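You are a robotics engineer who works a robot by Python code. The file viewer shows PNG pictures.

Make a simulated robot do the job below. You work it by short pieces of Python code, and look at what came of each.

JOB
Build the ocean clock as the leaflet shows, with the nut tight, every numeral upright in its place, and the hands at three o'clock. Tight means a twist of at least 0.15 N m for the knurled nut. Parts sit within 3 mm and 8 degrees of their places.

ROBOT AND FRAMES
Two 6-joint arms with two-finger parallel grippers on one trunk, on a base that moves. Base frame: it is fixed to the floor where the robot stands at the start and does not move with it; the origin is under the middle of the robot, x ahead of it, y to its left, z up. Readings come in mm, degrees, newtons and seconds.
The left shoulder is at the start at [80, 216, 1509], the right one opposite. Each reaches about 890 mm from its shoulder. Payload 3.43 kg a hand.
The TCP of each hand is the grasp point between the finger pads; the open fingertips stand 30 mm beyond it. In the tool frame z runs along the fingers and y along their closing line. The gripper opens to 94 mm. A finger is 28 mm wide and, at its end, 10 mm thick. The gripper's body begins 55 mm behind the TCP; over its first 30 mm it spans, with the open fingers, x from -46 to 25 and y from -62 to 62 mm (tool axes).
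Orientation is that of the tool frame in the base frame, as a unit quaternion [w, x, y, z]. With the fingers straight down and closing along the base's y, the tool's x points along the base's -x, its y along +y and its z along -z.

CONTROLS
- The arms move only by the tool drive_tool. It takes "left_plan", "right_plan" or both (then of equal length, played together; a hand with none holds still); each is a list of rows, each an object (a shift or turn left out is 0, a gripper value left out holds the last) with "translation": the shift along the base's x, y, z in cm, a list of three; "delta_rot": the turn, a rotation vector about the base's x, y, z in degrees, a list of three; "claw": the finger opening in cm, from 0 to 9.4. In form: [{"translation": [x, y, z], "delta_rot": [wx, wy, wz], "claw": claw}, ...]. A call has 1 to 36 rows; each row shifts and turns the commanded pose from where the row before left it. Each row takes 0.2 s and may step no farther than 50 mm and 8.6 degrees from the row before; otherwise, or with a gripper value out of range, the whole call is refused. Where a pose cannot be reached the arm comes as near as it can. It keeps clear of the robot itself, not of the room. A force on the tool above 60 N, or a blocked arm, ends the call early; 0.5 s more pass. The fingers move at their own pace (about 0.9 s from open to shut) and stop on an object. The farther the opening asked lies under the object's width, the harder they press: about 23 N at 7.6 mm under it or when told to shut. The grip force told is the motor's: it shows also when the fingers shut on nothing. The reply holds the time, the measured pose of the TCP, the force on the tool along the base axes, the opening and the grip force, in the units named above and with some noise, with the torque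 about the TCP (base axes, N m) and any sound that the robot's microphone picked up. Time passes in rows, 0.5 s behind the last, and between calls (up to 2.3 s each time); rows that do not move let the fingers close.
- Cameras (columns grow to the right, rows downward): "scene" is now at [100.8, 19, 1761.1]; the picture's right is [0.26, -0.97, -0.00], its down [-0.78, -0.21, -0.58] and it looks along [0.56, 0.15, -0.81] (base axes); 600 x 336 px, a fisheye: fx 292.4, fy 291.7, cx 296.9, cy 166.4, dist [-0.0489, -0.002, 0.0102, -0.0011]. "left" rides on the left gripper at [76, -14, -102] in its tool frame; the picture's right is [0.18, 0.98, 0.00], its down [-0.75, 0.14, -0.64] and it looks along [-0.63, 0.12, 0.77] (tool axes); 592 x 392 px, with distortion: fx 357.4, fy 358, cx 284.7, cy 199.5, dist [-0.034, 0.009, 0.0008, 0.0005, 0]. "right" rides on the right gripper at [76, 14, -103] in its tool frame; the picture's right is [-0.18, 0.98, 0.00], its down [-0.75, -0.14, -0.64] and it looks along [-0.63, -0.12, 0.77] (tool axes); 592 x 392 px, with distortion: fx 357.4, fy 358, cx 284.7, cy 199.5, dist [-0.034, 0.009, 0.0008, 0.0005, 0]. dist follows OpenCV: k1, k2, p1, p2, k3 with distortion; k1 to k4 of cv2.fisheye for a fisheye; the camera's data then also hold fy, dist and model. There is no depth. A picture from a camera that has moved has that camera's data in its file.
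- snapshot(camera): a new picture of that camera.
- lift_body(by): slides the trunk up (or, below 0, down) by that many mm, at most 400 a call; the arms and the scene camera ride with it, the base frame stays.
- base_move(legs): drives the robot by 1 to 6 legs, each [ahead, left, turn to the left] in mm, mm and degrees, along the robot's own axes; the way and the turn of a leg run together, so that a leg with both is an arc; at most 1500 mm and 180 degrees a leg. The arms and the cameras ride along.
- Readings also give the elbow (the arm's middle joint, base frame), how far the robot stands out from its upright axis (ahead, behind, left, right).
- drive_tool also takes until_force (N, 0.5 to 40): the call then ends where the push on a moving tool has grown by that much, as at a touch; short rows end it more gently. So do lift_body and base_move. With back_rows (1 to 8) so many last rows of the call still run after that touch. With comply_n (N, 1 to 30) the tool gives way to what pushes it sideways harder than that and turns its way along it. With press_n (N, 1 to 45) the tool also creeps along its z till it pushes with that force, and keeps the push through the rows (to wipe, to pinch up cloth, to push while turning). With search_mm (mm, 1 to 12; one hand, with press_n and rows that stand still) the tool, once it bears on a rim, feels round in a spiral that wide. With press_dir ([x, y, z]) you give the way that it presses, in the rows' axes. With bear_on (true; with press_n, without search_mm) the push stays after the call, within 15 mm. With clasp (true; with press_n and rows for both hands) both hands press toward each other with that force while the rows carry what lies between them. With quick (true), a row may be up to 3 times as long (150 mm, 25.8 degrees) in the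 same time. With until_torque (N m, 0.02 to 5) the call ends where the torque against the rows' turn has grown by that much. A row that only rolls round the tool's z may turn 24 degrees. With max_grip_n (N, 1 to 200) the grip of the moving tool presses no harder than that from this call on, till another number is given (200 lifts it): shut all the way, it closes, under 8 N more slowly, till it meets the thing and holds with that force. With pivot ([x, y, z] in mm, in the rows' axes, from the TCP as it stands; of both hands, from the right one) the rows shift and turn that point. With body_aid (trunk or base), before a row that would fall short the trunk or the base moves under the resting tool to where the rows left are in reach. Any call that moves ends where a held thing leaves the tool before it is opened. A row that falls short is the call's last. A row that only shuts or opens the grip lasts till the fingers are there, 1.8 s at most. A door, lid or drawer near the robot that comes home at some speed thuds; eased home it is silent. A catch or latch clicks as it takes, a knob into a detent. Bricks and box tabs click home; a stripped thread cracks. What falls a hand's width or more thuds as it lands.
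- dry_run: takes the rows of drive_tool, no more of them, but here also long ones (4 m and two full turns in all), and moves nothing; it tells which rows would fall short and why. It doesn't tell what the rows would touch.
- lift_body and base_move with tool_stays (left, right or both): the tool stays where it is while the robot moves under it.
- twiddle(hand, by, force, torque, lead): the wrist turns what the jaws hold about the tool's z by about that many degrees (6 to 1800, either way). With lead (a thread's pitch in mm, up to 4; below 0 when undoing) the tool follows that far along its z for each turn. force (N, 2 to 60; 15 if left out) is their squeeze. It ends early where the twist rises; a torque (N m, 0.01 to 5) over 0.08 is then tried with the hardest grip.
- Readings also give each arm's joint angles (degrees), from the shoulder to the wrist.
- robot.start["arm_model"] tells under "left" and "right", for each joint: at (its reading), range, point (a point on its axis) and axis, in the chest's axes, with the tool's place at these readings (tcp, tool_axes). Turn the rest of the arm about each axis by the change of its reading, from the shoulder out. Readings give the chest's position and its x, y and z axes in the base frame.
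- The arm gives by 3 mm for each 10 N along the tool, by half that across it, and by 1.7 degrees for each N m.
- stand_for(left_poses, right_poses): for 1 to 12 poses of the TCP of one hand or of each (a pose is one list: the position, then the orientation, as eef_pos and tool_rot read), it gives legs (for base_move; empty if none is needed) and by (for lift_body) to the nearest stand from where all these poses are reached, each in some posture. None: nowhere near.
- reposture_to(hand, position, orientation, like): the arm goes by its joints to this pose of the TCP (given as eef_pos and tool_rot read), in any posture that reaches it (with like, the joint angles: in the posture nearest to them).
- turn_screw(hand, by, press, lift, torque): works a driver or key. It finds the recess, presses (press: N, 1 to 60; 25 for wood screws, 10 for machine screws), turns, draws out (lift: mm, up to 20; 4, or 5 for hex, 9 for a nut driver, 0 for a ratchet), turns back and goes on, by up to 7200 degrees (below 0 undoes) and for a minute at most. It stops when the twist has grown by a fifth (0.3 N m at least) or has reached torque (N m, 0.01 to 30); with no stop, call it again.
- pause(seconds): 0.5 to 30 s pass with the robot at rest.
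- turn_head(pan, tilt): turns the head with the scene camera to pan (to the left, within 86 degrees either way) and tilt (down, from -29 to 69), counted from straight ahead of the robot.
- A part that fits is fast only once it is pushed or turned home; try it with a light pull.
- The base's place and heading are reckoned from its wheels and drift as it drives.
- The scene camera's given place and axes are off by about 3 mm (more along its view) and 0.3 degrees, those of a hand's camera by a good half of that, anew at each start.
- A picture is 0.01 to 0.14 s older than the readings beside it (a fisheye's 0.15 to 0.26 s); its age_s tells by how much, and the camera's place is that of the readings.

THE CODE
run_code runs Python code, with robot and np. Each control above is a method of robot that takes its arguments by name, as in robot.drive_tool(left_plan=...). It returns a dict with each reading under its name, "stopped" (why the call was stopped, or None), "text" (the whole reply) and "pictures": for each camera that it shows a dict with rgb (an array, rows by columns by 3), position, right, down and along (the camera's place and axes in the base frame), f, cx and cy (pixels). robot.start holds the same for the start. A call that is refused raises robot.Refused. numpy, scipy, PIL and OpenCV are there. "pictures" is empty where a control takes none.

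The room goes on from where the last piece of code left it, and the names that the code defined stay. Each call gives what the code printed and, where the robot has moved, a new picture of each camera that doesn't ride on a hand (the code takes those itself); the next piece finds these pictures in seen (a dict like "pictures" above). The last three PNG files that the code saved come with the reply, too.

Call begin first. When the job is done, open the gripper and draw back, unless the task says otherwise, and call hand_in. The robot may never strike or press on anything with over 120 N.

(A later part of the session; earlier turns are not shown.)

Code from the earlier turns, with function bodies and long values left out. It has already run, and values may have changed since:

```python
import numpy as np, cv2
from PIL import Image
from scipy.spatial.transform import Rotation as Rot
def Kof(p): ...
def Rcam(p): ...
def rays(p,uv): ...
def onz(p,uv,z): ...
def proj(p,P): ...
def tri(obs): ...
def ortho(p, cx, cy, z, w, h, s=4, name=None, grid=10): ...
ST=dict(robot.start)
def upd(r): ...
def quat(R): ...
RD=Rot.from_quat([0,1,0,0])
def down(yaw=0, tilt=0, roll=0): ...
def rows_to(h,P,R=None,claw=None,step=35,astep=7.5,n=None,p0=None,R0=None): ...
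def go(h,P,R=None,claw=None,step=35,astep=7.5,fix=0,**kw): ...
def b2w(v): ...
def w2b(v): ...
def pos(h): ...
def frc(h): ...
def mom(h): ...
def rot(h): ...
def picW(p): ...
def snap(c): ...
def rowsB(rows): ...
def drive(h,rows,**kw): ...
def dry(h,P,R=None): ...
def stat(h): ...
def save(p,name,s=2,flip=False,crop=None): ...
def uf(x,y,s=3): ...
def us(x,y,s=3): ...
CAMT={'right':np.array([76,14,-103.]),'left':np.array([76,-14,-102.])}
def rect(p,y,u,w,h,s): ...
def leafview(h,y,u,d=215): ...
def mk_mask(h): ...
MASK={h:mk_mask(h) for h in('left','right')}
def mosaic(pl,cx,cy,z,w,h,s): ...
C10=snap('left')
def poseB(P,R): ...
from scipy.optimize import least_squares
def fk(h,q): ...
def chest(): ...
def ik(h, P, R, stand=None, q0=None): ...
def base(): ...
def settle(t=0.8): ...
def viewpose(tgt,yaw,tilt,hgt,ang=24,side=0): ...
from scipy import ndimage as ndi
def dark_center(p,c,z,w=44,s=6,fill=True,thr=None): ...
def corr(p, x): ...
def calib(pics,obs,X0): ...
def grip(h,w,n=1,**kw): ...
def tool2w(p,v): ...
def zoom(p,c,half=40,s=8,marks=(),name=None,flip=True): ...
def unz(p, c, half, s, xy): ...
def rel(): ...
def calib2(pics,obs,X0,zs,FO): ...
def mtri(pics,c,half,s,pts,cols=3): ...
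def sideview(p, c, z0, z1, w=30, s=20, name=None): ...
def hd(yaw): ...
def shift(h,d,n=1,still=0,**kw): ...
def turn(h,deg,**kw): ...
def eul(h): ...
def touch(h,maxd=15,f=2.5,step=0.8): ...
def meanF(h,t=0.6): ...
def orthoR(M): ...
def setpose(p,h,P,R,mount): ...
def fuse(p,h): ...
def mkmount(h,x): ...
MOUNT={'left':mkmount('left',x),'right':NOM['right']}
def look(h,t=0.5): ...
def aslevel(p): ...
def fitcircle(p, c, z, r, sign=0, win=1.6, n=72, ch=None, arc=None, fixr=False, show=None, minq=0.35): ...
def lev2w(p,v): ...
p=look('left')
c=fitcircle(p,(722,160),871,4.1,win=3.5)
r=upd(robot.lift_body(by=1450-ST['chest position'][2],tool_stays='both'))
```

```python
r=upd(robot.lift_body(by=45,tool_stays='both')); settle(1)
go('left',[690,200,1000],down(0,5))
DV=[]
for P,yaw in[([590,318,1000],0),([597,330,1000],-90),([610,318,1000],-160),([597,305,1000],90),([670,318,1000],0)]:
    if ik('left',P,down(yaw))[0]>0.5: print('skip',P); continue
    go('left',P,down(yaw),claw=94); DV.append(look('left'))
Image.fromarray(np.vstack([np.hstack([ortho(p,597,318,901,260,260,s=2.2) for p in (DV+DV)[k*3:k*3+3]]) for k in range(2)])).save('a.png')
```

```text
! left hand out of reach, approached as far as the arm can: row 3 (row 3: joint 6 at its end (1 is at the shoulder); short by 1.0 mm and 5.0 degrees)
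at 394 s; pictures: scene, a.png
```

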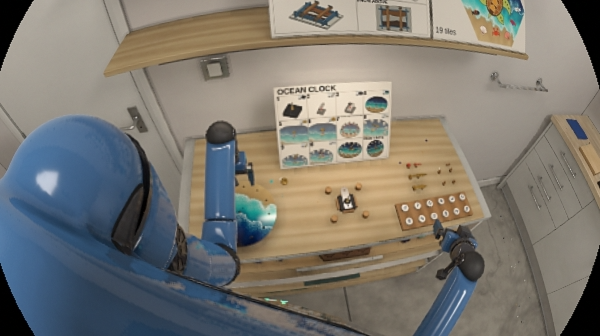

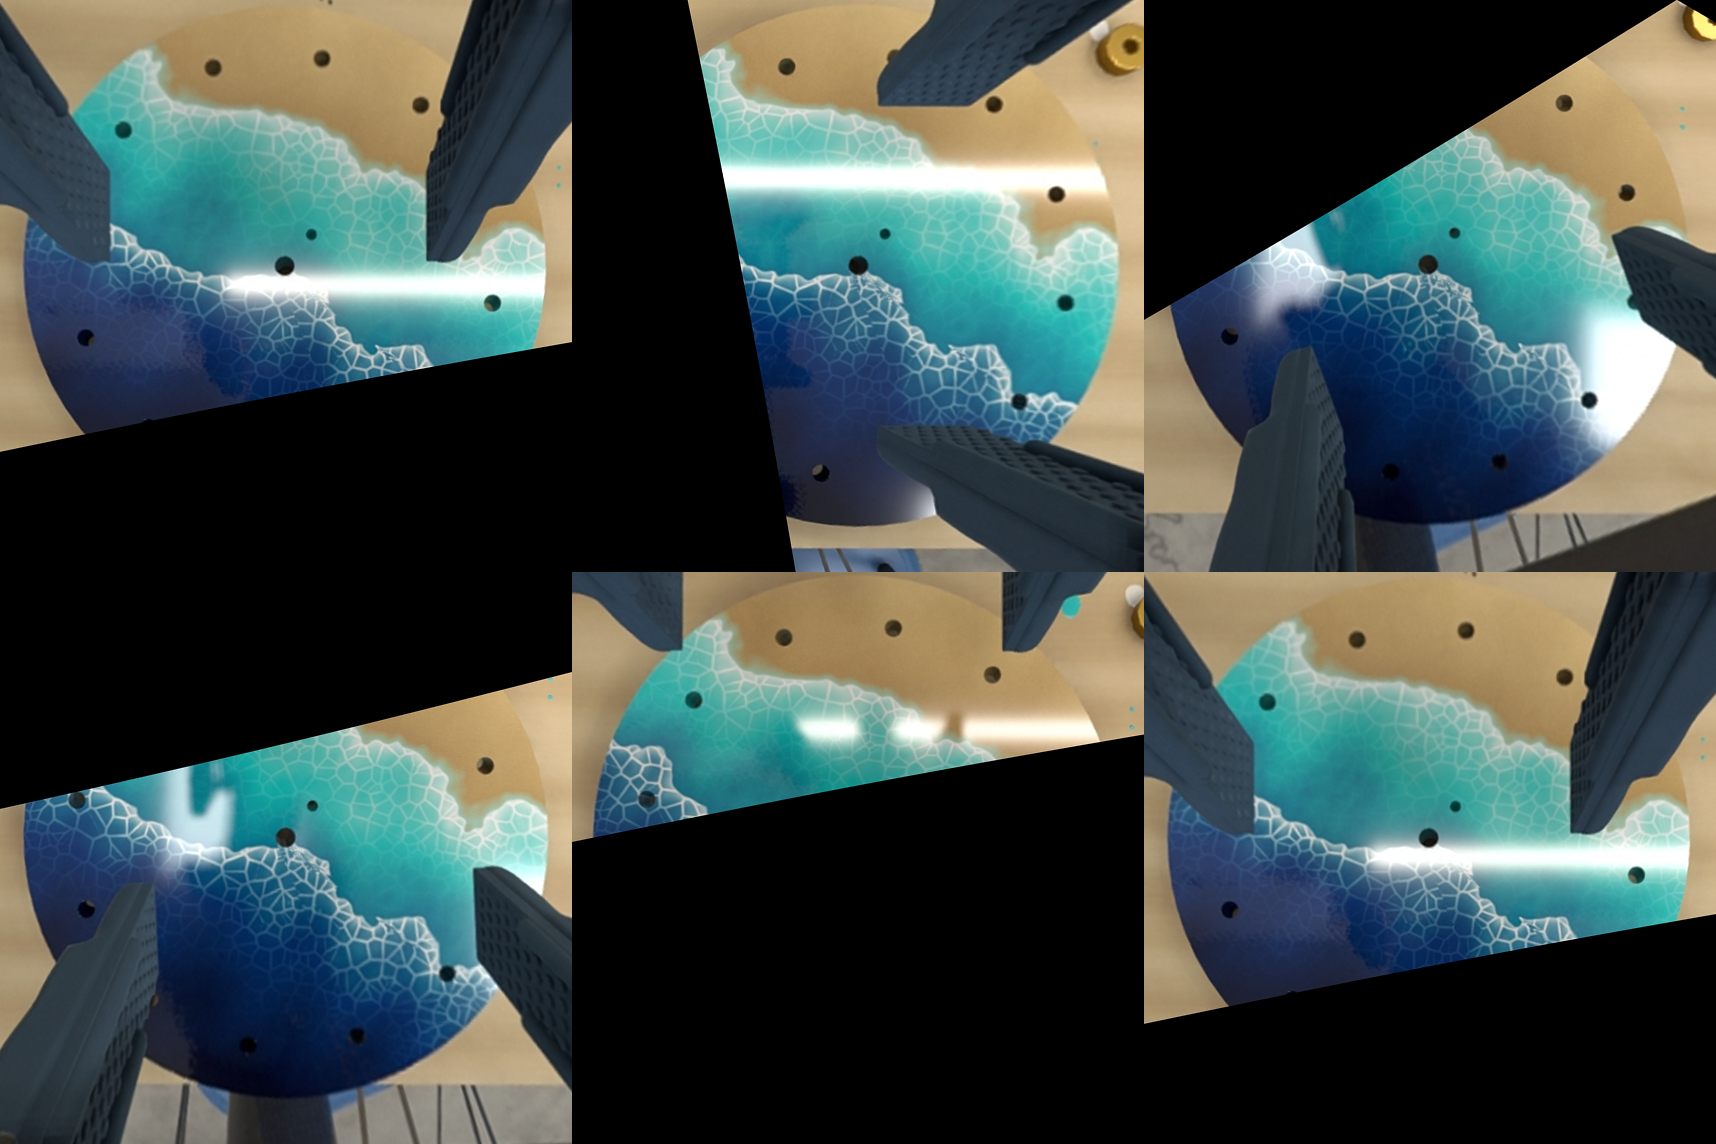

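```python
def visible(p,P,m=12):
    uv=proj(p,P)[0]; u,v=int(round(uv[0])),int(round(uv[1]))
    if u<m or v<m or u>591-m or v>391-m: return False
    return MASK[p['h']][v-m:v+m,u-m:u+m].all()
C0=np.array([606.3,318.5,901])
feat={'c':(C0,4.4),'pin':(C0+19*hd(-40),2.5)}
for k in range(12): feat[k]=(C0+96*hd(-40+30*k),3.9)
res={}
for k,(P,r) in feat.items():
    ob=[];rs=[]
    for p in DV:
        if visible(p,P):
            f=fitcircle(p,P,901,r,sign=1,win=2.2)
            if f[2]<0.2 and f[3]>35: ob.append((p,proj(p,f[0])[0])); rs.append(f[1])
    if len(ob)>=2:
        X,e=tri(ob); res[k]=X; print(k,X.round(2),e,np.round(rs,2),'R',np.linalg.norm((X-res['c'])[:2]).round(2),'ang',np.degrees(np.arctan2(*(X-res['c'])[[1,0]])).round(1))
print(fitcircle(DV[1],C0,901,118.5,win=3,arc=(-170,-60)),fitcircle(DV[3],C0,901,118.5,win=3,arc=(100,280)))
# thickness from the earlier low view
print(onz(C10,uf(1130,822),898.0),tri([(C10,uf(1130,822)),(C10,uf(1130,822))]) if 0 else '')
e=onz(C10,uf(1130,822),898.0); d=rays(C10,uf(1128,868))[0]; 
t=(608-118.5*np.cos(np.radians(10))-C10['position'][0])
for uv in[(1130,822),(1128,868)]:
    d=rays(C10,uf(*uv))[0]; print(C10['position']+d*t/d[0])
```

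```text
c [606.57 318.56 900.92] [0.33, 0.53, 0.55, 0.23] [4.38 4.35 4.37 4.41] R 0.0 ang 0.0
pin [620.9  306.42 900.89] [0.29, 0.48, 0.56, 0.28] [2.44 2.41 2.44 2.43] R 18.79 ang -40.3
0 [680.37 257.16 901.06] [0.06, 0.06] [3.84 3.84] R 96.01 ang -39.8
1 [702.9  302.03 898.52] [0.14, 0.14] [3.7  3.84] R 97.74 ang -9.7
2 [696.32 351.21 901.96] [0.6, 0.36, 0.66] [3.74 3.83 3.81] R 95.51 ang 20.0
3 [669.71 393.42 898.98] [0.35, 0.35] [3.78 3.83] R 97.93 ang 49.9
5 [573.93 409.48 900.33] [0.09, 0.09] [3.77 3.84] R 96.6 ang 109.7
7 [512.44 335.63 901.43] [0.48, 0.55, 0.11] [3.82 3.84 3.72] R 95.66 ang 169.7
8 [514.28 285.14 897.42] [0.25, 0.25] [3.4  3.19] R 98.15 ang -160.1
9 [544.6  244.99 900.63] [0.32, 0.6, 0.28] [3.66 3.66 3.68] R 96.2 ang -130.1
10 [589.36 224.46 901.55] [0.17, 0.17] [3.83 3.7 ] R 95.66 ang -100.4
11 [639.15 227.48 900.04] [0.25, 0.6, 0.36] [3.65 3.75 3.86] R 96.73 ang -70.3
(array([606.72202395, 318.86276411, 901.        ]), np.float64(118.97053069195529), 0.14712622697292943, 43) (array([607.30793388, 318.43365209, 901.        ]), np.float64(119.14986946301232), 0.08658582401438508, 40)
[490.09350589 312.41102323 898.        ] 
[491.30028127 312.17668325 897.85974613]
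[491.30028127 311.44954171 890.31556884]
at 394 s; pictures: none, as the robot has not moved
```

```python
DC=np.array([606.6,318.6]); SC=np.array([611.8,-41.8])
def clasp_poses(C,th,z,rad=124):
    C=np.r_[C[:2],z]
    return (C+rad*hd(th),down(th+180)),(C-rad*hd(th),down(th))
def armpts(h,q,stand):
    c=np.array([stand[0],stand[1],stand[3]]);A=Rot.from_euler('z',stand[2],degrees=True).as_matrix()
    t,R,pts=fk(h,q); k=[pts[1],pts[2],pts[4],t-R[:,2]*60]; k=[A@x+c for x in k]
    return np.vstack([np.linspace(k[i],k[i+1],12) for i in range(3)]+[[A@(t+R@CAMT[h])+c]])
def check(stand,th0,th1,verbose=False):
    path=[(DC,th0,915),(DC,th0,960),(DC,th1,925),(DC,(th0+th1)/2,960),(SC,(th0+th1)/2,960),(SC,th1,960),(SC,th1,900)]
    worst=0;dm=1e9;mar=1e9
    for C,th,z in path:
        (Pl,Rl),(Pr,Rr)=clasp_poses(C,th,z)
        a=ik('left',Pl,Rl,stand);b=ik('right',Pr,Rr,stand)
        A_,B_=armpts('left',a[1],stand),armpts('right',b[1],stand)
        d=np.linalg.norm(A_[:,None]-B_[None],axis=2).min()
        if verbose: print(C,th,z,a[:2],b[:2],round(d))
        worst=max(worst,a[0],b[0]);dm=min(dm,d)
    return worst,round(dm)
b=base()
for s,t0,t1 in[((*b[:3],1420),90,20),((*b[:3],1440),85,15),((110,150,-10,1440),115,45),((110,130,0,1440),125,55)]:
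    print(s,t0,t1,check(s,t0,t1))
check((*b[:3],1430),88,18,True)
```

```text
(np.float64(87.8), np.float64(216.9), np.float64(-35.7), 1420) 90 20 (3.6, 76)
(np.float64(87.8), np.float64(216.9), np.float64(-35.7), 1440) 85 15 (0, 63)
(110, 150, -10, 1440) 115 45 (0, 152)
(110, 130, 0, 1440) 125 55 (0, 182)
[606.6 318.6] 88 915 (0.0, array([  52.,   -1.,    0.,  107.,   -0., -106., -108.])) (0.0, array([-55.,  55.,   0.,  17.,   0., -72., -69.])) 234
[606.6 318.6] 88 960 (0.0, array([  52.,    1.,    0.,  114.,   -0., -114., -108.])) (0.0, array([-55.,  48.,   0.,  40.,   0., -88., -69.])) 234
[606.6 318.6] 18 925 (0.0, array([  37.,   15.,    0.,   89.,   -0., -104., -163.])) (0.0, array([-67.,  32.,   0.,  62.,   0., -94.,  14.])) 73
[606.6 318.6] 53.0 960 (0.0, array([  46.,   10.,    0.,  102.,   -0., -112., -137.])) (0.0, array([-60.,  34.,   0.,  65.,   0., -99., -29.])) 167
[611.8 -41.8] 53.0 960 (0.0, array([   0.,   24.,    0.,   81.,   -0., -106.,  -92.])) (0.0, array([ -21.,   29.,    0.,   73.,    0., -102.,  -68.])) 243
[611.8 -41.8] 18 960 (0.0, array([  -2.,   38.,    0.,   59.,   -0.,  -96., -124.])) (0.0, array([ -27.,   20.,    0.,   88.,    0., -108.,  -27.])) 202
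[611.8 -41.8] 18 900 (0.0, array([  -2.,   39.,    0.,   45.,   -0.,  -84., -124.])) (0.0, array([-27.,  19.,   0.,  78.,   0., -98., -27.])) 204
at 394 s; pictures: none, as the robot has not moved
```

```python
def goto_stand(x,y,a):
    b=base(); legs=[]
    if abs(a-b[2])>0.3: legs.append([0,0,float(a-b[2])])
    d=Rot.from_euler('z',-a,degrees=True).apply([x-b[0],y-b[1],0]); legs.append([float(d[0]),float(d[1]),0])
    r=upd(robot.base_move(legs=legs)); print(r['stopped']); settle(2); print(base())
goto_stand(110,130,0); stat('left'); stat('right')
r=upd(robot.turn_head(pan=0,tilt=60))
go('right',[560,-230,1000],down(0,0))
go('left',[590,318,1000],down(0)); D1=look('left')
ortho(D1,606,318,901,120,120,s=6,name='a.png')
go('left',[597,-42,975],down(0)); M1=look('left')
ortho(M1,612,-42,919,60,60,s=10,name='b.png');
```

```text
None
[1.078e+02 1.258e+02 2.000e-01 1.495e+03]
left pos [ 524.5  551.7 1000.8] eul [35.6  0.   0. ] F [-0.3  1.1  0.1] M [ 0.   -0.02 -0.02] w 93.9 gf 0.1 j [31.4, 7.3, 0.0, 101.1, 0.0, -108.4, 3.9] t 399.9
right pos [ 642.6 -110.4 1040.3] eul [  5.7 -48.2   0.2] F [ 0.6 -0.2 -0.4] M [ 0.01 -0.03 -0.02] w 94.0 gf 0.0 j [7.6, -7.9, 0.0, 112.9, 11.4, -58.3, -14.8] t 399.9
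at 409 s; pictures: scene, a.png, b.png
```

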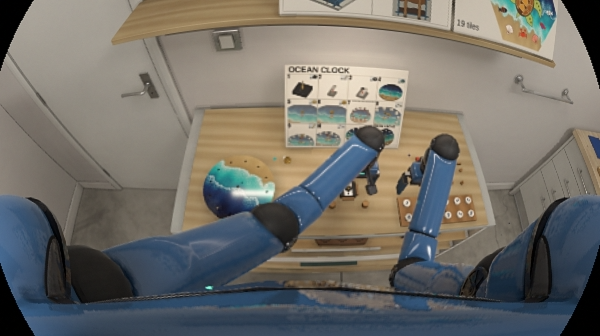

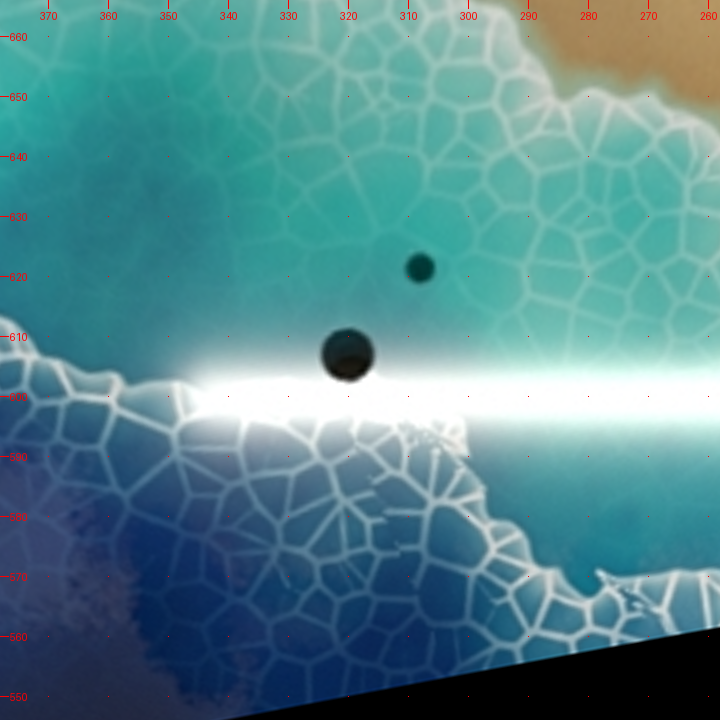

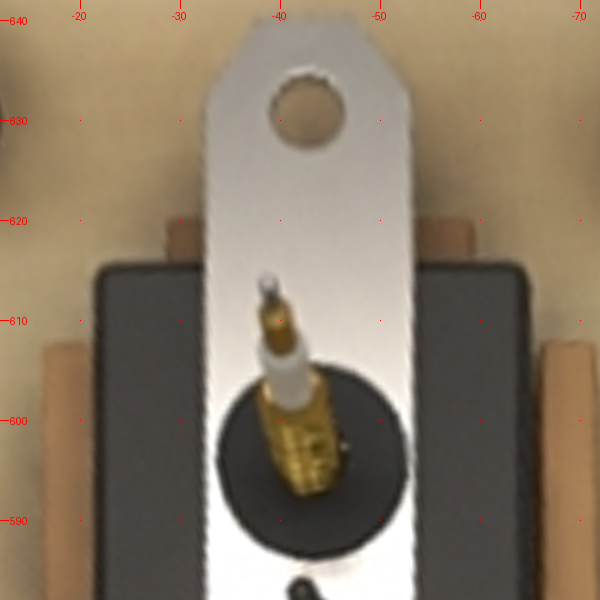

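```python
r=upd(robot.lift_body(by=1440-ST['chest position'][2],tool_stays='both')); settle(1)
go('right',[520,-300,990],down(0,0))
ML=[]
for yaw in(0,-70,-140,70):
    P=np.array([635,-39,962])-8*hd(yaw); go('left',P,down(yaw)); ML.append(look('left'))
go('left',[600,230,985],down(0))
go('right',[600,-100,985],down(0))
MR=[]
for yaw,z,dx in[(0,960,-8),(0,990,-40),(-60,960,-8),(-120,960,-8),(-120,990,-30),(-60,985,5),(60,960,-8),(60,990,-35),(120,960,-8),(120,985,5),(160,960,-8),(30,955,10)]:
    P=np.array([635,-39,z])+dx*hd(yaw)
    if ik('right',P,down(yaw))[0]>0.5: print('skip',yaw,z); continue
    go('right',P,down(yaw)); MR.append(look('right'))
for w in(40,):
    grip('right',w); FR=look('right')
grip('right',94)
Image.fromarray(np.vstack([np.hstack([ortho(p,635,-39,879,70,90,s=4) for p in (ML+MR+MR)[k*6:k*6+6]]) for k in range(3)])).save('a.png')
mk=[tool2w(FR,[a,b*(FR['w']/2+0.95),29.3]) for a in(-14.9,13.1) for b in(-1,1)]
zoom(FR,tool2w(FR,[0,0,25]),(80,50),8,mk,name='b.png');
```

```text
! left hand out of reach, approached as far as the arm can: row 11 (row 11: joint 6 at its end (1 is at the shoulder); short by 0.0 mm and 7.0 degrees)
  ! left hand out of reach, approached as far as the arm can: row 1 (row 1: joint 6 at its end (1 is at the shoulder); short by 14.0 mm and 7.0 degrees)
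  ! right hand out of reach, approached as far as the arm can: row 7 (row 7: the arm would meet the other arm; short by 15.0 mm and 0.0 degrees)
  ! right hand out of reach, approached as far as the arm can: row 1 (row 1: the arm would meet the other arm; short by 31.0 mm and 0.0 degrees)
  ! right hand out of reach, approached as far as the arm can: row 1 (row 1: the arm would meet the other arm; short by 27.0 mm and 0.0 degrees)
  ! right hand out of reach, approached as far as the arm can: row 1 (row 1: the arm would meet the other arm; short by 13.0 mm and 7.0 degrees)
  ! right hand out of reach, approached as far as the arm can: row 1 (row 1: the arm would meet the other arm; short by 6.0 mm and 7.0 degrees)
  ! right hand out of reach, approached as far as the arm can: row 1 (row 1: the arm would meet the other arm; short by 7.0 mm and 7.0 degrees)
  ! right hand out of reach, approached as far as the arm can: row 1 (row 1: the arm would meet the other arm; short by 11.0 mm and 7.0 degrees)
  ! right hand out of reach, approached as far as the arm can: row 1 (row 1: the arm would meet the other arm; short by 11.0 mm and 7.0 degrees)
  ! right hand out of reach, approached as far as the arm can: row 1 (row 1: the arm would meet the other arm; short by 7.0 mm and 7.0 degrees)
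  ! right hand out of reach, approached as far as the arm can: row 1 (row 1: the arm would meet the other arm; short by 6.0 mm and 7.0 degrees)
  ! right hand out of reach, approached as far as the arm can: row 1 (row 1: the arm would meet the other arm; short by 6.0 mm and 7.0 degrees)
  ! right hand out of reach, approached as far as the arm can: row 1 (row 1: the arm would meet the other arm; short by 5.0 mm and 7.0 degrees)
  ! right hand out of reach, approached as far as the arm can: row 1 (row 1: the arm would meet the other arm; short by 27.0 mm and 7.0 degrees)
at 456 s; pictures: scene, a.png, b.png
```

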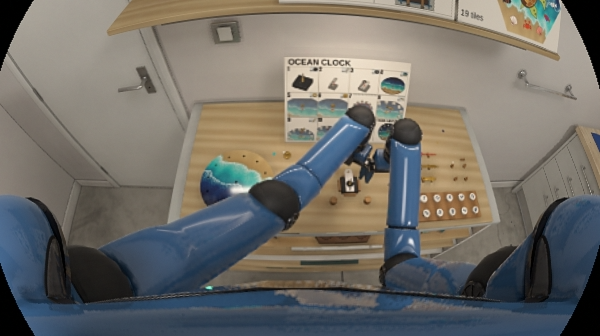

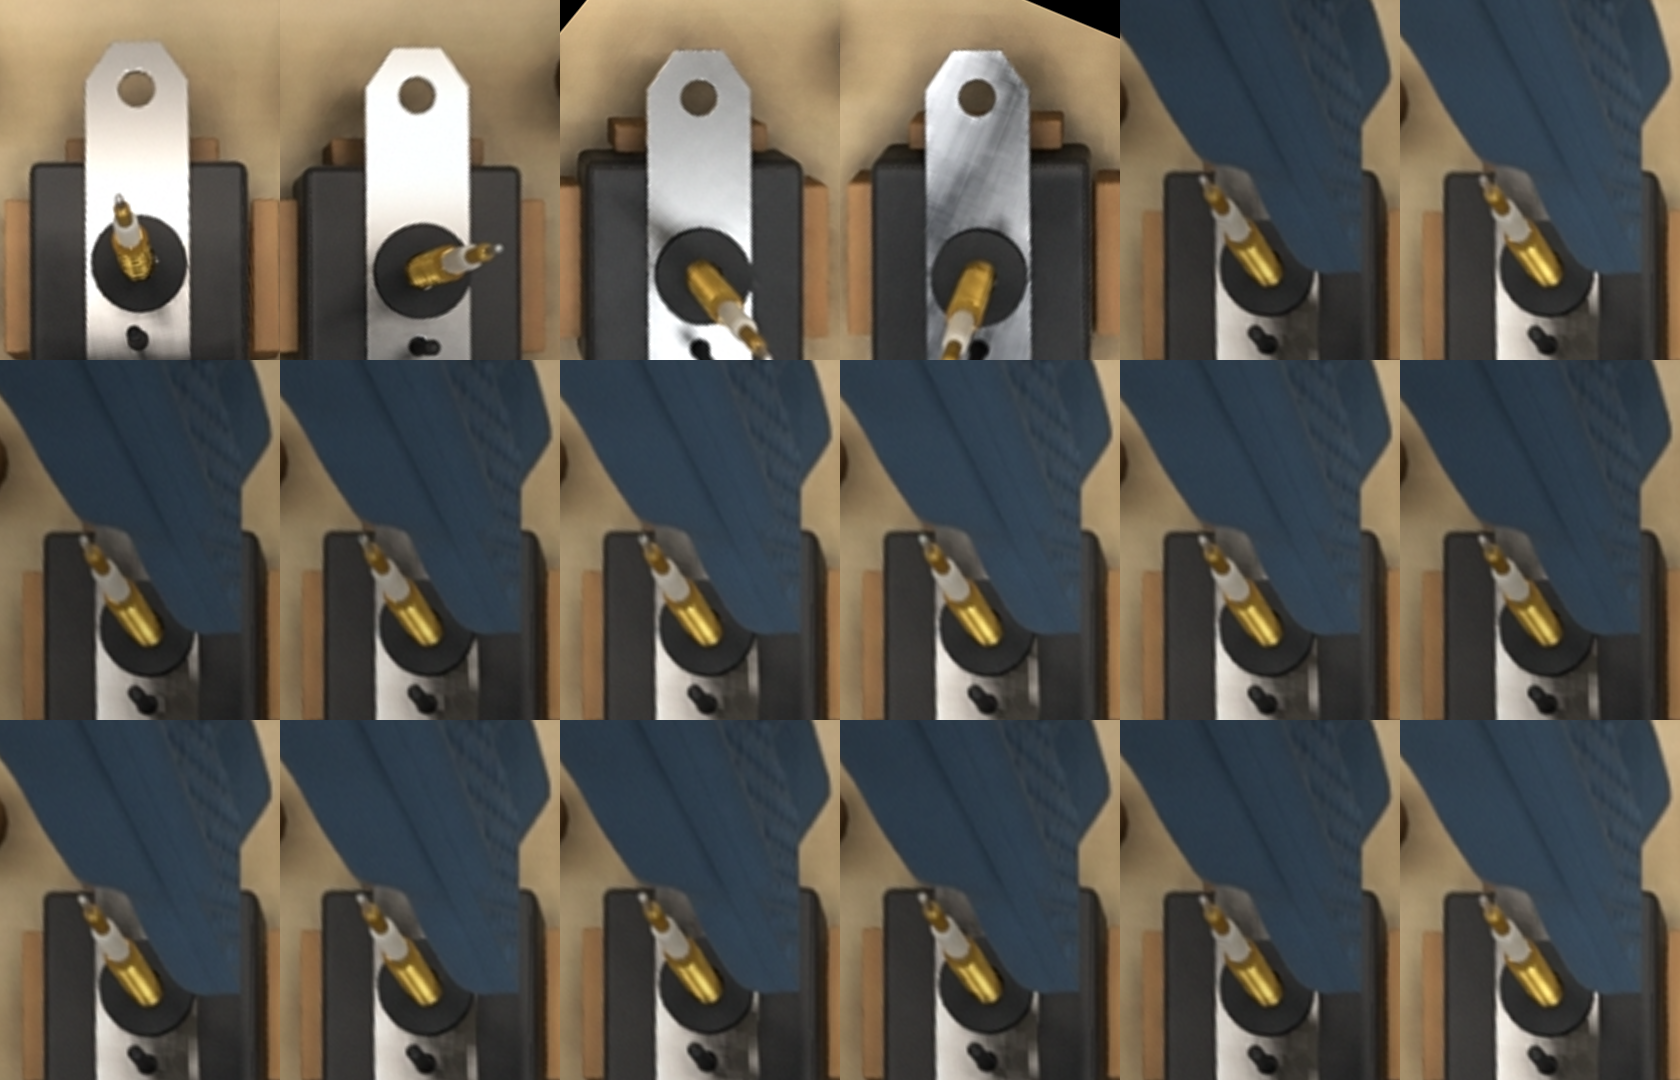

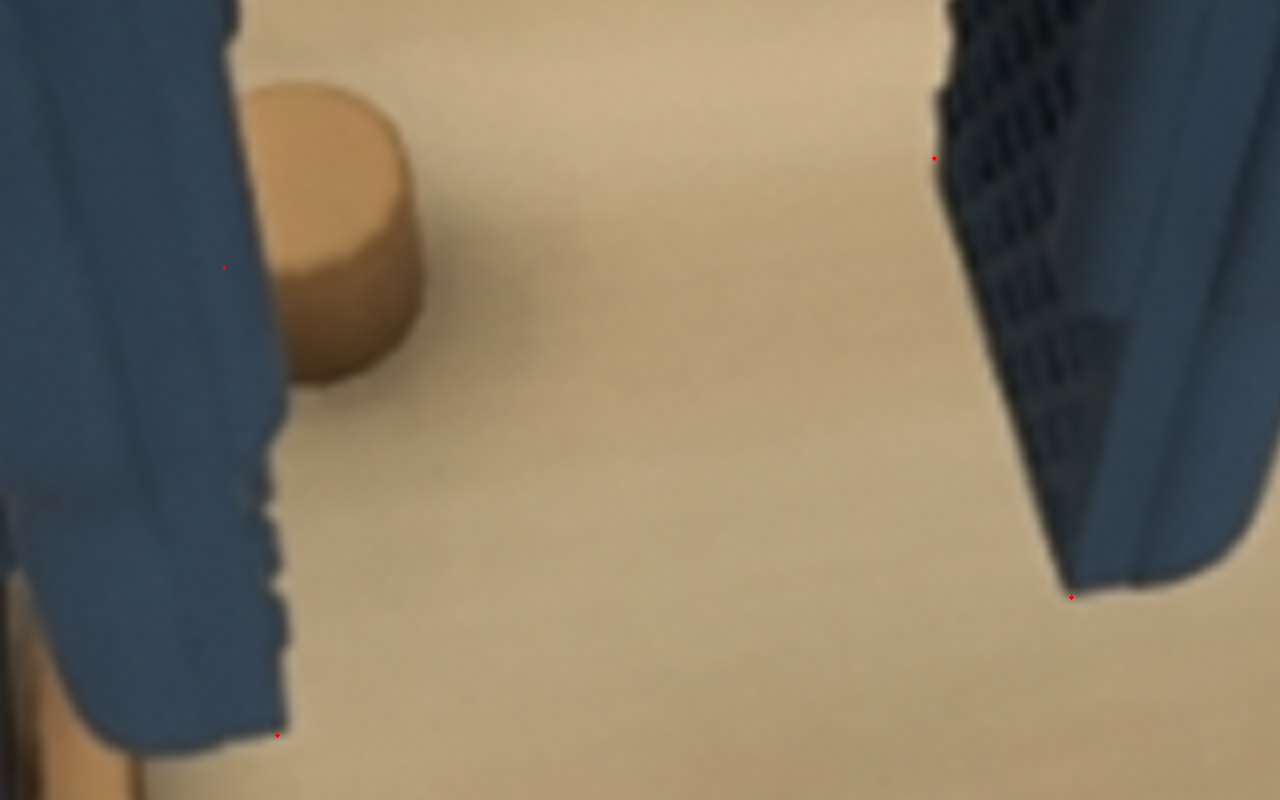

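```python
stat('left'); stat('right')
class Short(Exception): pass
def yawof(R): return (R*RD.inv()).as_euler('ZYX',degrees=True)[0]
def rows_to(h,P,R=None,claw=None,step=35,astep=7.5,n=None):
    p0=pos(h); R0=rot(h); d=np.array(P,float)-p0
    if R is None: R=R0
    a0=(R0*RD.inv()).as_euler('ZYX',degrees=True); a1=(R*RD.inv()).as_euler('ZYX',degrees=True)
    da=a1-a0; da[0]=(da[0]+180)%360-180
    q=ST[h+'_joint angles']; j7=q[6]*(1 if h=='left' else 1)
    # wrist roll after the move, from the change of the arm's bearing
    c,A=chest(); sh=c+A@np.array([80,216 if h=='left' else -216,0])
    db=np.degrees(np.arctan2(*(np.array(P)-sh)[[1,0]])-np.arctan2(*(p0-sh)[[1,0]]))
    j=j7+SGN[h]*(da[0]-db)
    if abs(j)>172:
        alt=da[0]-360*np.sign(da[0]) 
        if abs(j7+SGN[h]*(alt-db))<abs(j): da[0]=alt
    if n is None: n=int(max(1,np.ceil(np.linalg.norm(d)/step),np.ceil(np.linalg.norm(da)*1.05/astep)))
    rows=[];Rp=R0
    for i in range(n):
        Ri=Rot.from_euler('ZYX',a0+da*(i+1)/n,degrees=True)*RD
        r={'translation':(d/n/10).tolist(),'delta_rot':(Ri*Rp.inv()).as_rotvec(degrees=True).tolist()}; Rp=Ri
        if claw is not None: r['claw']=claw/10
        rows.append(r)
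    return rows
SGN={'left':1,'right':-1}
def go(h,P,R=None,claw=None,step=35,astep=7.5,**kw):
    rows=rows_to(h,P,R,claw,step,astep)
    while rows:
        r=drive(h,rows[:36],**kw); rows=rows[36:]
        if r['stopped']: raise Short(r['stopped'])
        if 'out of reach' in r['text']: raise Short('fell short')
    return r
go('right',[560,-260,990],down(0))
go('left',pos('left')+[0,0,20])
go('left',[600,230,985],down(0)); stat('left')
go('right',[600,-100,985],down(0))
MR=[]
for yaw,z,dx in[(0,960,-8),(0,990,-40),(-60,960,-8),(-120,960,-8),(-120,990,-30),(-60,985,5),(60,960,-8),(60,990,-35),(120,960,-8),(120,985,5),(160,960,-8),(30,955,10)]:
    P=np.array([635,-39,z])+dx*hd(yaw)
    if ik('right',P,down(yaw))[0]>0.5: print('skip',yaw,z); continue
    go('right',P,down(yaw)); MR.append(look('right'))
Image.fromarray(np.vstack([np.hstack([ortho(p,635,-39,879,70,90,s=4) for p in (MR+MR)[k*6:k*6+6]]) for k in range(2)])).save('a.png')
```

```text
left pos [641.2 -29.  958.5] eul [ 1.462e+02 -1.000e-01  1.700e+00] F [11.3 43.7  0. ] M [-1.56  0.59 -1.13] w 84.6 gf 0.1 j [-39.1, 42.3, 0.0, 44.4, 1.7, -86.6, -175.2] t 455.2
right pos [ 590.7 -123.5  984.8] eul [-0.2 -0.4  0. ] F [-11.  -43.3  -0.4] M [ 0.42 -0.25  0.05] w 84.6 gf 0.1 j [5.5, 8.5, 0.0, 102.6, 0.0, -110.6, -4.8] t 455.2
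left pos [601.2 232.9 985.3] eul [ 0.1 -0.2 -0.3] F [-0.2  0.1 -0.3] M [0.   0.01 0.04] w 94.0 gf 0.1 j [-15.5, 12.8, 0.0, 97.2, 0.1, -109.7, 15.3] t 466.2
at 497 s; pictures: scene, a.png
```

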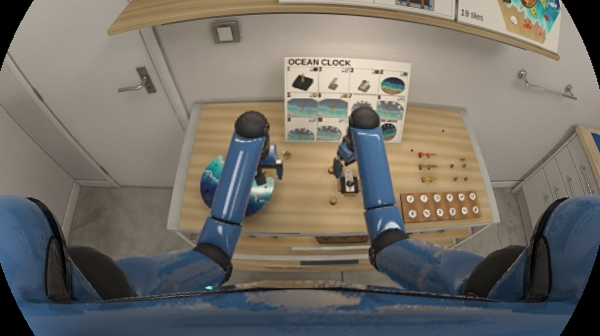

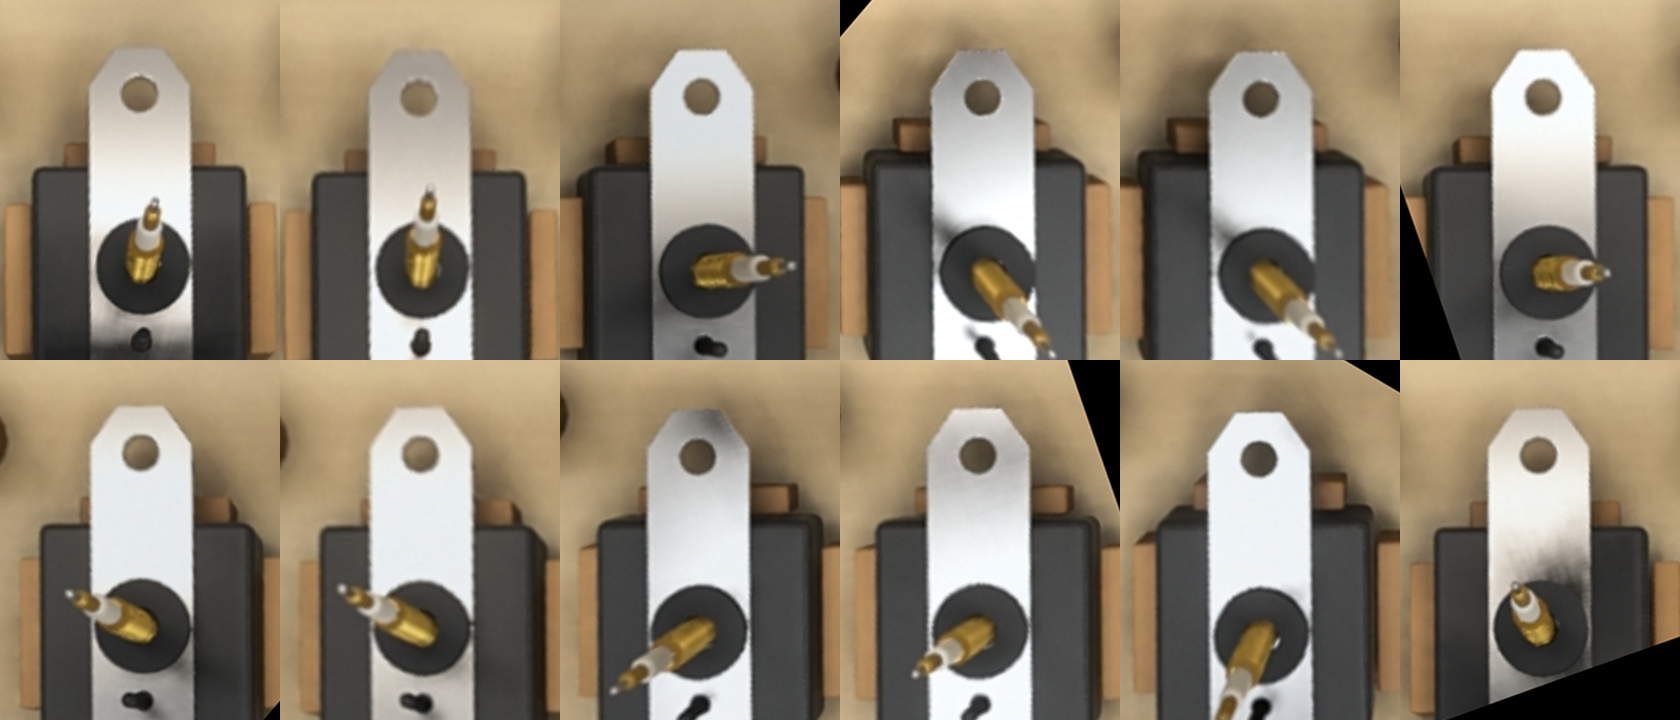

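```python
OR=[proj(p,fitcircle(p,(656,-39),879,4.6,sign=1,win=2.2,ch=[0,0,1])[0])[0] for p in MR]
OLh=[fitcircle(p,(656,-39),879,4.6,sign=1,win=2.2,ch=[0,0,1]) for p in ML]
print('left hole',tri([(p,proj(p,f[0])[0]) for p,f in zip(ML,OLh)]),np.mean([f[0] for f in OLh],0))
FOR=[(FR,unz(FR,tool2w(FR,[0,0,25]),(80,50),8,xy),a,b) for xy,a,b in(((286,731),14,1),((1072,596),14,-1))]
xr=calib2(MR,OR,[656,-39,879],0.5,FOR)
MOUNT['right']=mkmount('right',xr)
MR=[setpose(p,'right',p['P'],p['R'],MOUNT['right']) for p in MR]
def tipfind(p,c,z=919.0):
    # bright dot on the shaft's tip
    im=ortho(p,c[0],c[1],z,5,5,s=10).astype(float); g=ndi.gaussian_filter(im[...,2],2.5)
    g-=ndi.gaussian_filter(im[...,2],8); i,j=np.unravel_index(g[8:-8,8:-8].argmax(),(34,34))
    return np.array([c[0]-(i+8-25)/10,c[1]-(j+8-25)/10,z])
for nm,L in(('L',ML+[M1]),('R',MR)):
    t=[tipfind(p,(612.8,-38.8)) for p in L]; print(nm,np.round(t,1)[:,:2].tolist()); print(tri([(p,proj(p,x)[0]) for p,x in zip(L,t)]))
Image.fromarray(np.vstack([np.hstack([ortho(p,612.8,-38.8,919,14,14,s=16) for p in (ML+[M1]+MR+MR)[k*6:k*6+6]]) for k in range(3)])).save('a.png')
```

```text
left hole (array([656.14776278, -38.07222943, 880.64510386]), [0.69, 0.64, 0.21, 0.35]) [656.35871618 -38.23362406 879.        ]
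t [ 0.15 -0.54 -0.41] r [-0.039  0.005 -0.005] X [ 6.5594e+02 -3.8920e+01  8.7894e+02 -6.8000e-01  8.4000e-01 -2.3000e-01] sd [0.487 0.734 1.316 0.003 0.003 0.003 0.224 0.187 0.487 0.562 0.286 0.923] cost 3.131652750609785
L [[613.1, -39.9], [612.0, -38.2], [611.6, -38.5], [611.7, -38.5], [612.8, -40.4]]
(array([612.26595052, -39.14022892, 919.26574446]), [1.05, 0.99, 0.92, 0.62, 1.35])
R [[611.8, -37.1], [611.2, -37.1], [612.2, -38.3], [613.1, -39.0], [612.4, -38.8], [611.7, -39.0], [612.1, -40.4], [611.7, -40.1], [612.5, -40.0], [612.4, -39.8], [614.5, -39.3], [611.2, -39.1]]
(array([612.17808767, -38.8780786 , 917.33252092]), [1.67, 1.67, 0.34, 0.81, 0.79, 0.88, 0.76, 0.33, 0.37, 0.33, 1.08, 0.47])
at 497 s; pictures: a.png
```

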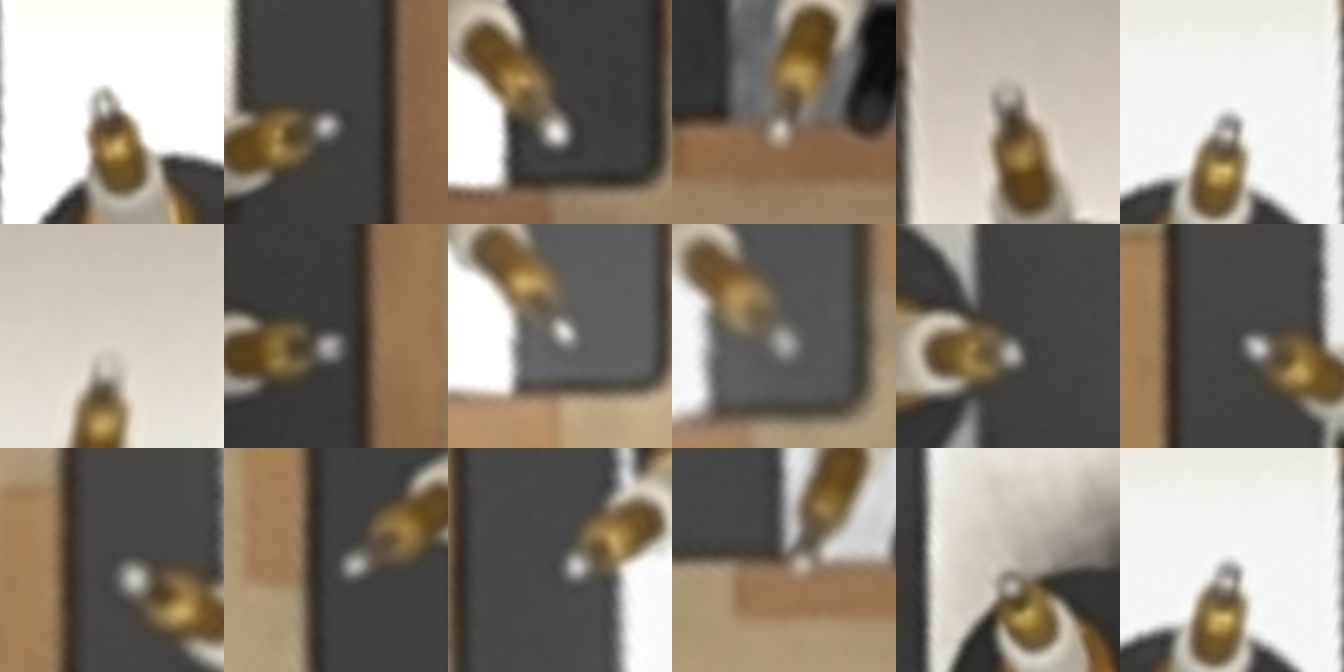

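```python
SC=np.array([612.3,-38.7])
f=fitcircle(D1,(607,320),901,4.4,sign=1); DC=f[0][:2]; g=fitcircle(D1,DC+19*hd(-40)[:2],901,2.45,sign=1); print(f,g,np.degrees(np.arctan2(*(g[0]-f[0])[[1,0]])))
(Pl,Rl),(Pr,Rr)=clasp_poses(DC,125,965,134)
go('left',Pl,Rl); go('right',[660,120,975],down(90)); go('right',Pr,Rr)
go('left',Pl-[0,0,49.5],Rl,step=10,until_force=4); go('right',Pr-[0,0,49.5],Rr,step=10,until_force=4)
pl=look('left');pr=look('right'); stat('left'); stat('right')
Image.fromarray(np.vstack([pl['rgb'][::-1,::-1],pr['rgb'][::-1,::-1]])).resize((1184,1568),Image.LANCZOS).save('a.png')
```

```text
(array([606.88201466, 320.12233605, 901.        ]), np.float64(4.390189204037057), 0.04316171923549783, 72) (array([621.36576078, 308.02946652, 901.        ]), np.float64(2.3975005094466493), 0.043581007395607996, 72) -39.85941424524535
left pos [529. 429. 915.] eul [-55.4  -0.2  -0.2] F [-0.2  0.6  0.2] M [-0.01 -0.03 -0.01] w 94.0 gf 0.1 j [13.8, -0.5, 0.0, 100.8, 0.3, -100.4, -69.4] t 509.1
right pos [685.  207.3 914.1] eul [125.1  -0.3  -0.2] F [-0.1 -0.5  0.2] M [-0.01 -0.04  0.  ] w 94.1 gf 0.2 j [-30.4, 42.5, 0.0, 36.0, 0.3, -78.3, -94.4] t 509.1
at 509 s; pictures: scene, a.png
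```

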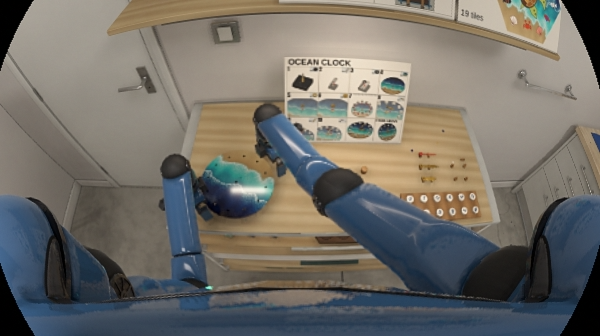

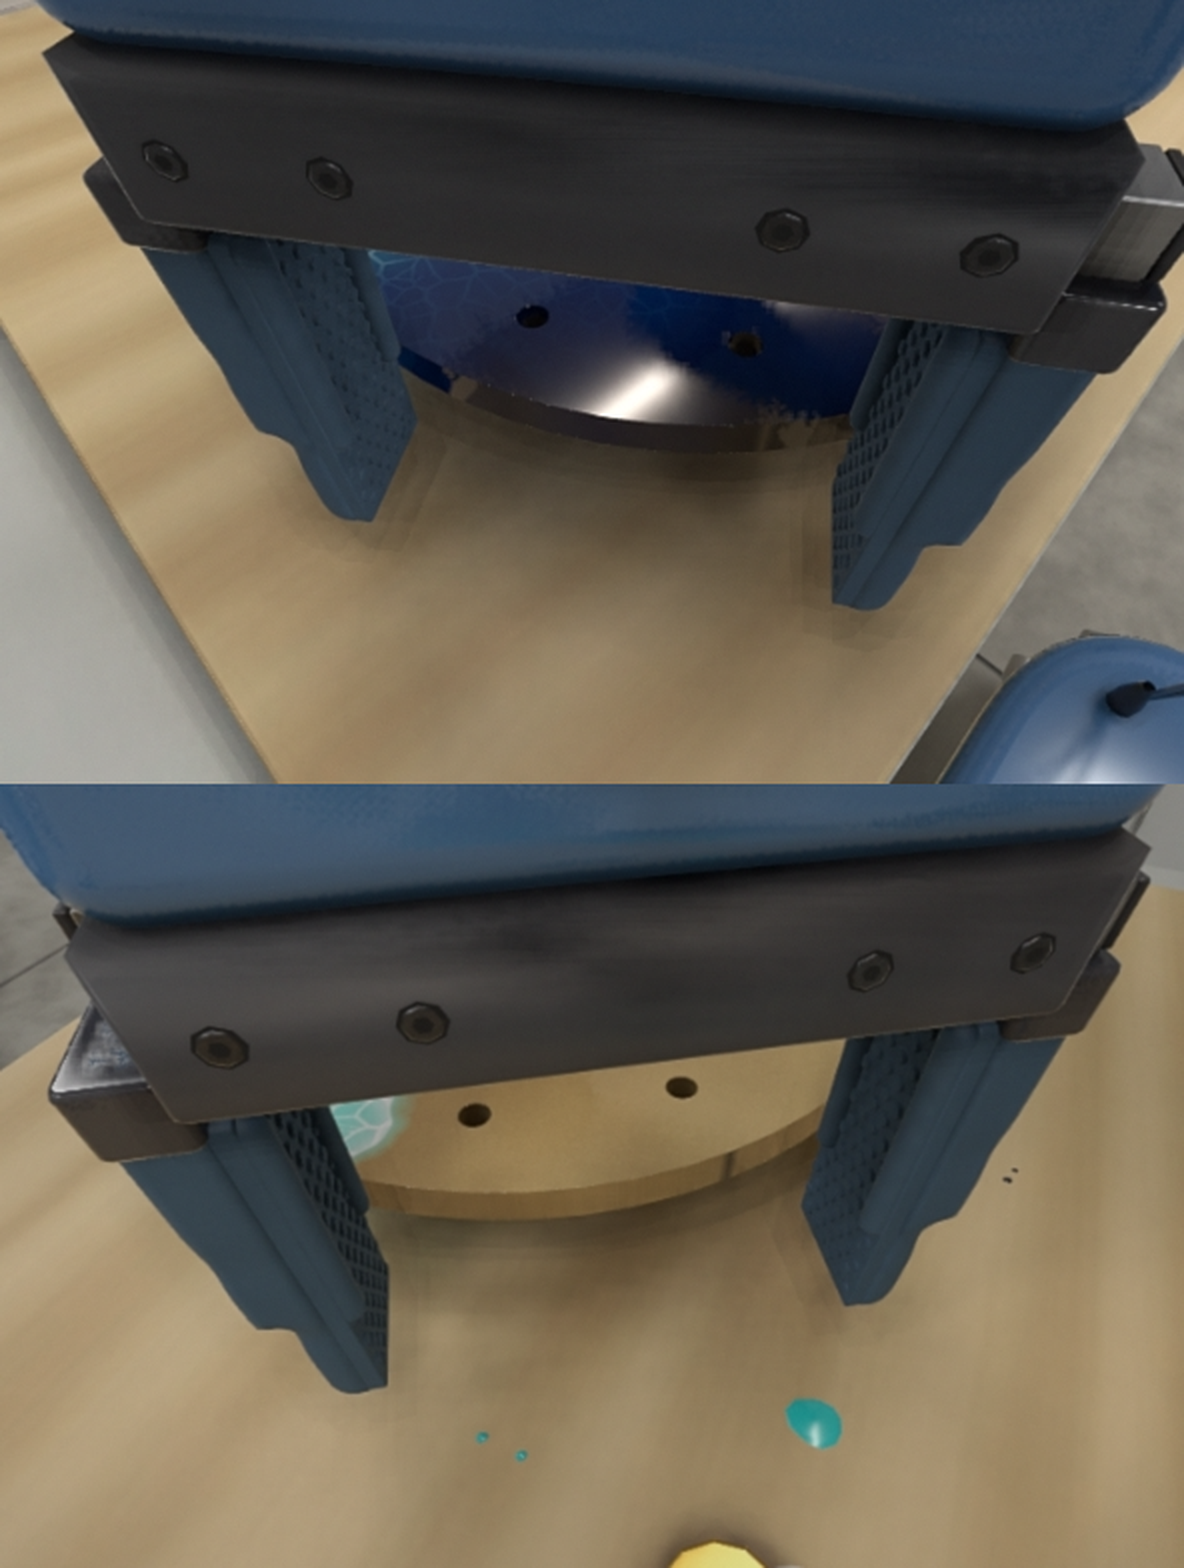

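```python
def both(rowsL,rowsR,**kw):
    for k in('pivot','press_dir'):
        if k in kw: kw[k]=w2b(kw[k]).tolist()
    r=robot.drive_tool(left_plan=rowsB(rowsL),right_plan=rowsB(rowsR),**kw); upd(r)
    if r['stopped']: print('STOPPED:',r['stopped'])
    for l in r['text'].split('\n'):
        if not any(l.startswith(s) for s in('time','left_','right_','trunk','robot x','stands','chest','head','left joints','right joints')): print('  !',l)
    return r
def mid(): return 0.5*(pos('left')+pos('right'))
def carry(d=(0,0,0),deg=0,n=5,F=20,still=0,**kw):
    rows=[{'translation':np.array(d,float)/n/10,'delta_rot':[0,0,deg/n]} for i in range(n)]+[{} for i in range(still)]
    pv=mid()-pos('right'); pv[2]=-19
    return both(rows,rows,clasp=True,press_n=F,pivot=pv,**kw)
def st2():
    stat('left');stat('right'); d=pos('left')-pos('right'); print('mid',mid().round(1),'span',np.linalg.norm(d).round(1),'th',np.degrees(np.arctan2(d[1],d[0])).round(2))
(Pl,Rl),(Pr,Rr)=clasp_poses(DC,125,915,126.5)
go('left',Pl,Rl,step=3,until_force=3); go('right',Pr,Rr,step=3,until_force=3)
carry(n=8); settle(); st2()
```

```text
left pos [536.6 422.  914.6] eul [-55.5   1.1  -0.1] F [-11.1  17.1   3.4] M [ 0.16  0.27 -0.39] w 94.1 gf 0.0 j [11.6, 0.6, 0.0, 99.5, -1.0, -100.7, -67.5] t 514.0
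right pos [677.7 219.9 917.3] eul [125.5   0.8   0.2] F [ 11.7 -15.7   2. ] M [-0.3  -0.18  0.47] w 94.1 gf 0.0 j [-32.2, 42.9, 0.0, 35.5, -0.8, -78.6, -92.8] t 514.0
mid [607.2 321.  916. ] span 246.5 th 124.94
at 514 s; pictures: scene
```

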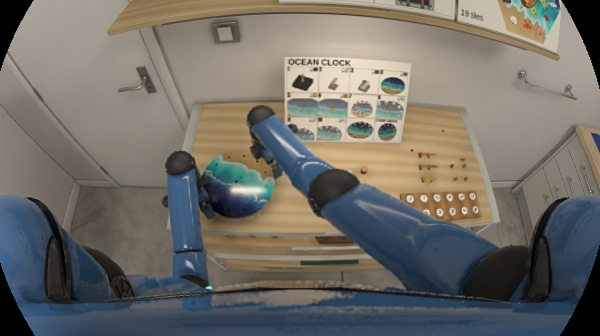

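```python
def dialpose(C,a6,z,pics=None,verbose=True):
    # C guess, a6 = heading of the 6 o'clock hole; fits all visible numeral holes
    pics=pics or [look('left',0.6),look('right',0)]
    ob=[]
    for p in pics:
        for k in range(12):
            P=np.r_[C[:2],z]+96.2*hd(a6+30*k)
            if visible(p,P,9):
                f=fitcircle(p,P,z,3.8,sign=1,win=2.6)
                if f[2]<0.25 and f[3]>30 and abs(f[1]-3.8)<0.5: ob.append((p,k,proj(p,f[0])[0]))
    def res(x): return np.r_[np.ravel([proj(p,x[:3]+96.2*hd(x[3]+30*k))[0]-o for p,k,o in ob]),(x[2]-z)/20]
    s=least_squares(res,np.r_[C[:2],z,a6])
    if verbose: print('dial',s.x.round(2),[(p['h'][0],k) for p,k,o in ob],s.fun.round(1))
    return s.x,pics
x0,pc0=dialpose(DC,-40,901)
carry((0,0,8),n=4,still=2); settle(); st2()
x1,pc1=dialpose(x0,x0[3],x0[2]+8)
Image.fromarray(np.vstack([np.hstack([p['rgb'][::-1,::-1][130:] for p in pc]) for pc in(pc0,pc1)])).resize((1776,786),Image.LANCZOS).save('a.png')
```

```text
dial [606.79 319.24 898.51 -40.11] [('l', 5), ('r', 0), ('r', 11)] [-0.1 -0.1 -0.3 -0.5  0.1  0.5 -0.1]
left pos [535.8 419.6 920.6] eul [-55.4   1.2  -0.3] F [-10.6  16.2  -2. ] M [ 0.28  0.21 -0.41] w 94.1 gf 0.4 j [11.4, 0.7, 0.0, 100.7, -1.1, -102.0, -67.3] t 516.8
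right pos [678.5 219.7 924. ] eul [125.5   0.9   0.3] F [ 10.5 -16.7  -1.9] M [-0.36 -0.24  0.43] w 94.1 gf 0.0 j [-32.2, 42.0, 0.0, 38.5, -0.9, -80.7, -92.8] t 516.8
mid [607.2 319.7 922.3] span 245.6 th 125.52
dial [606.92 318.74 905.28 -39.5 ] [('l', 5), ('r', 0), ('r', 11)] [-0.   0.   0.  -0.  -0.   0.  -0.1]
at 517 s; pictures: scene, a.png
```

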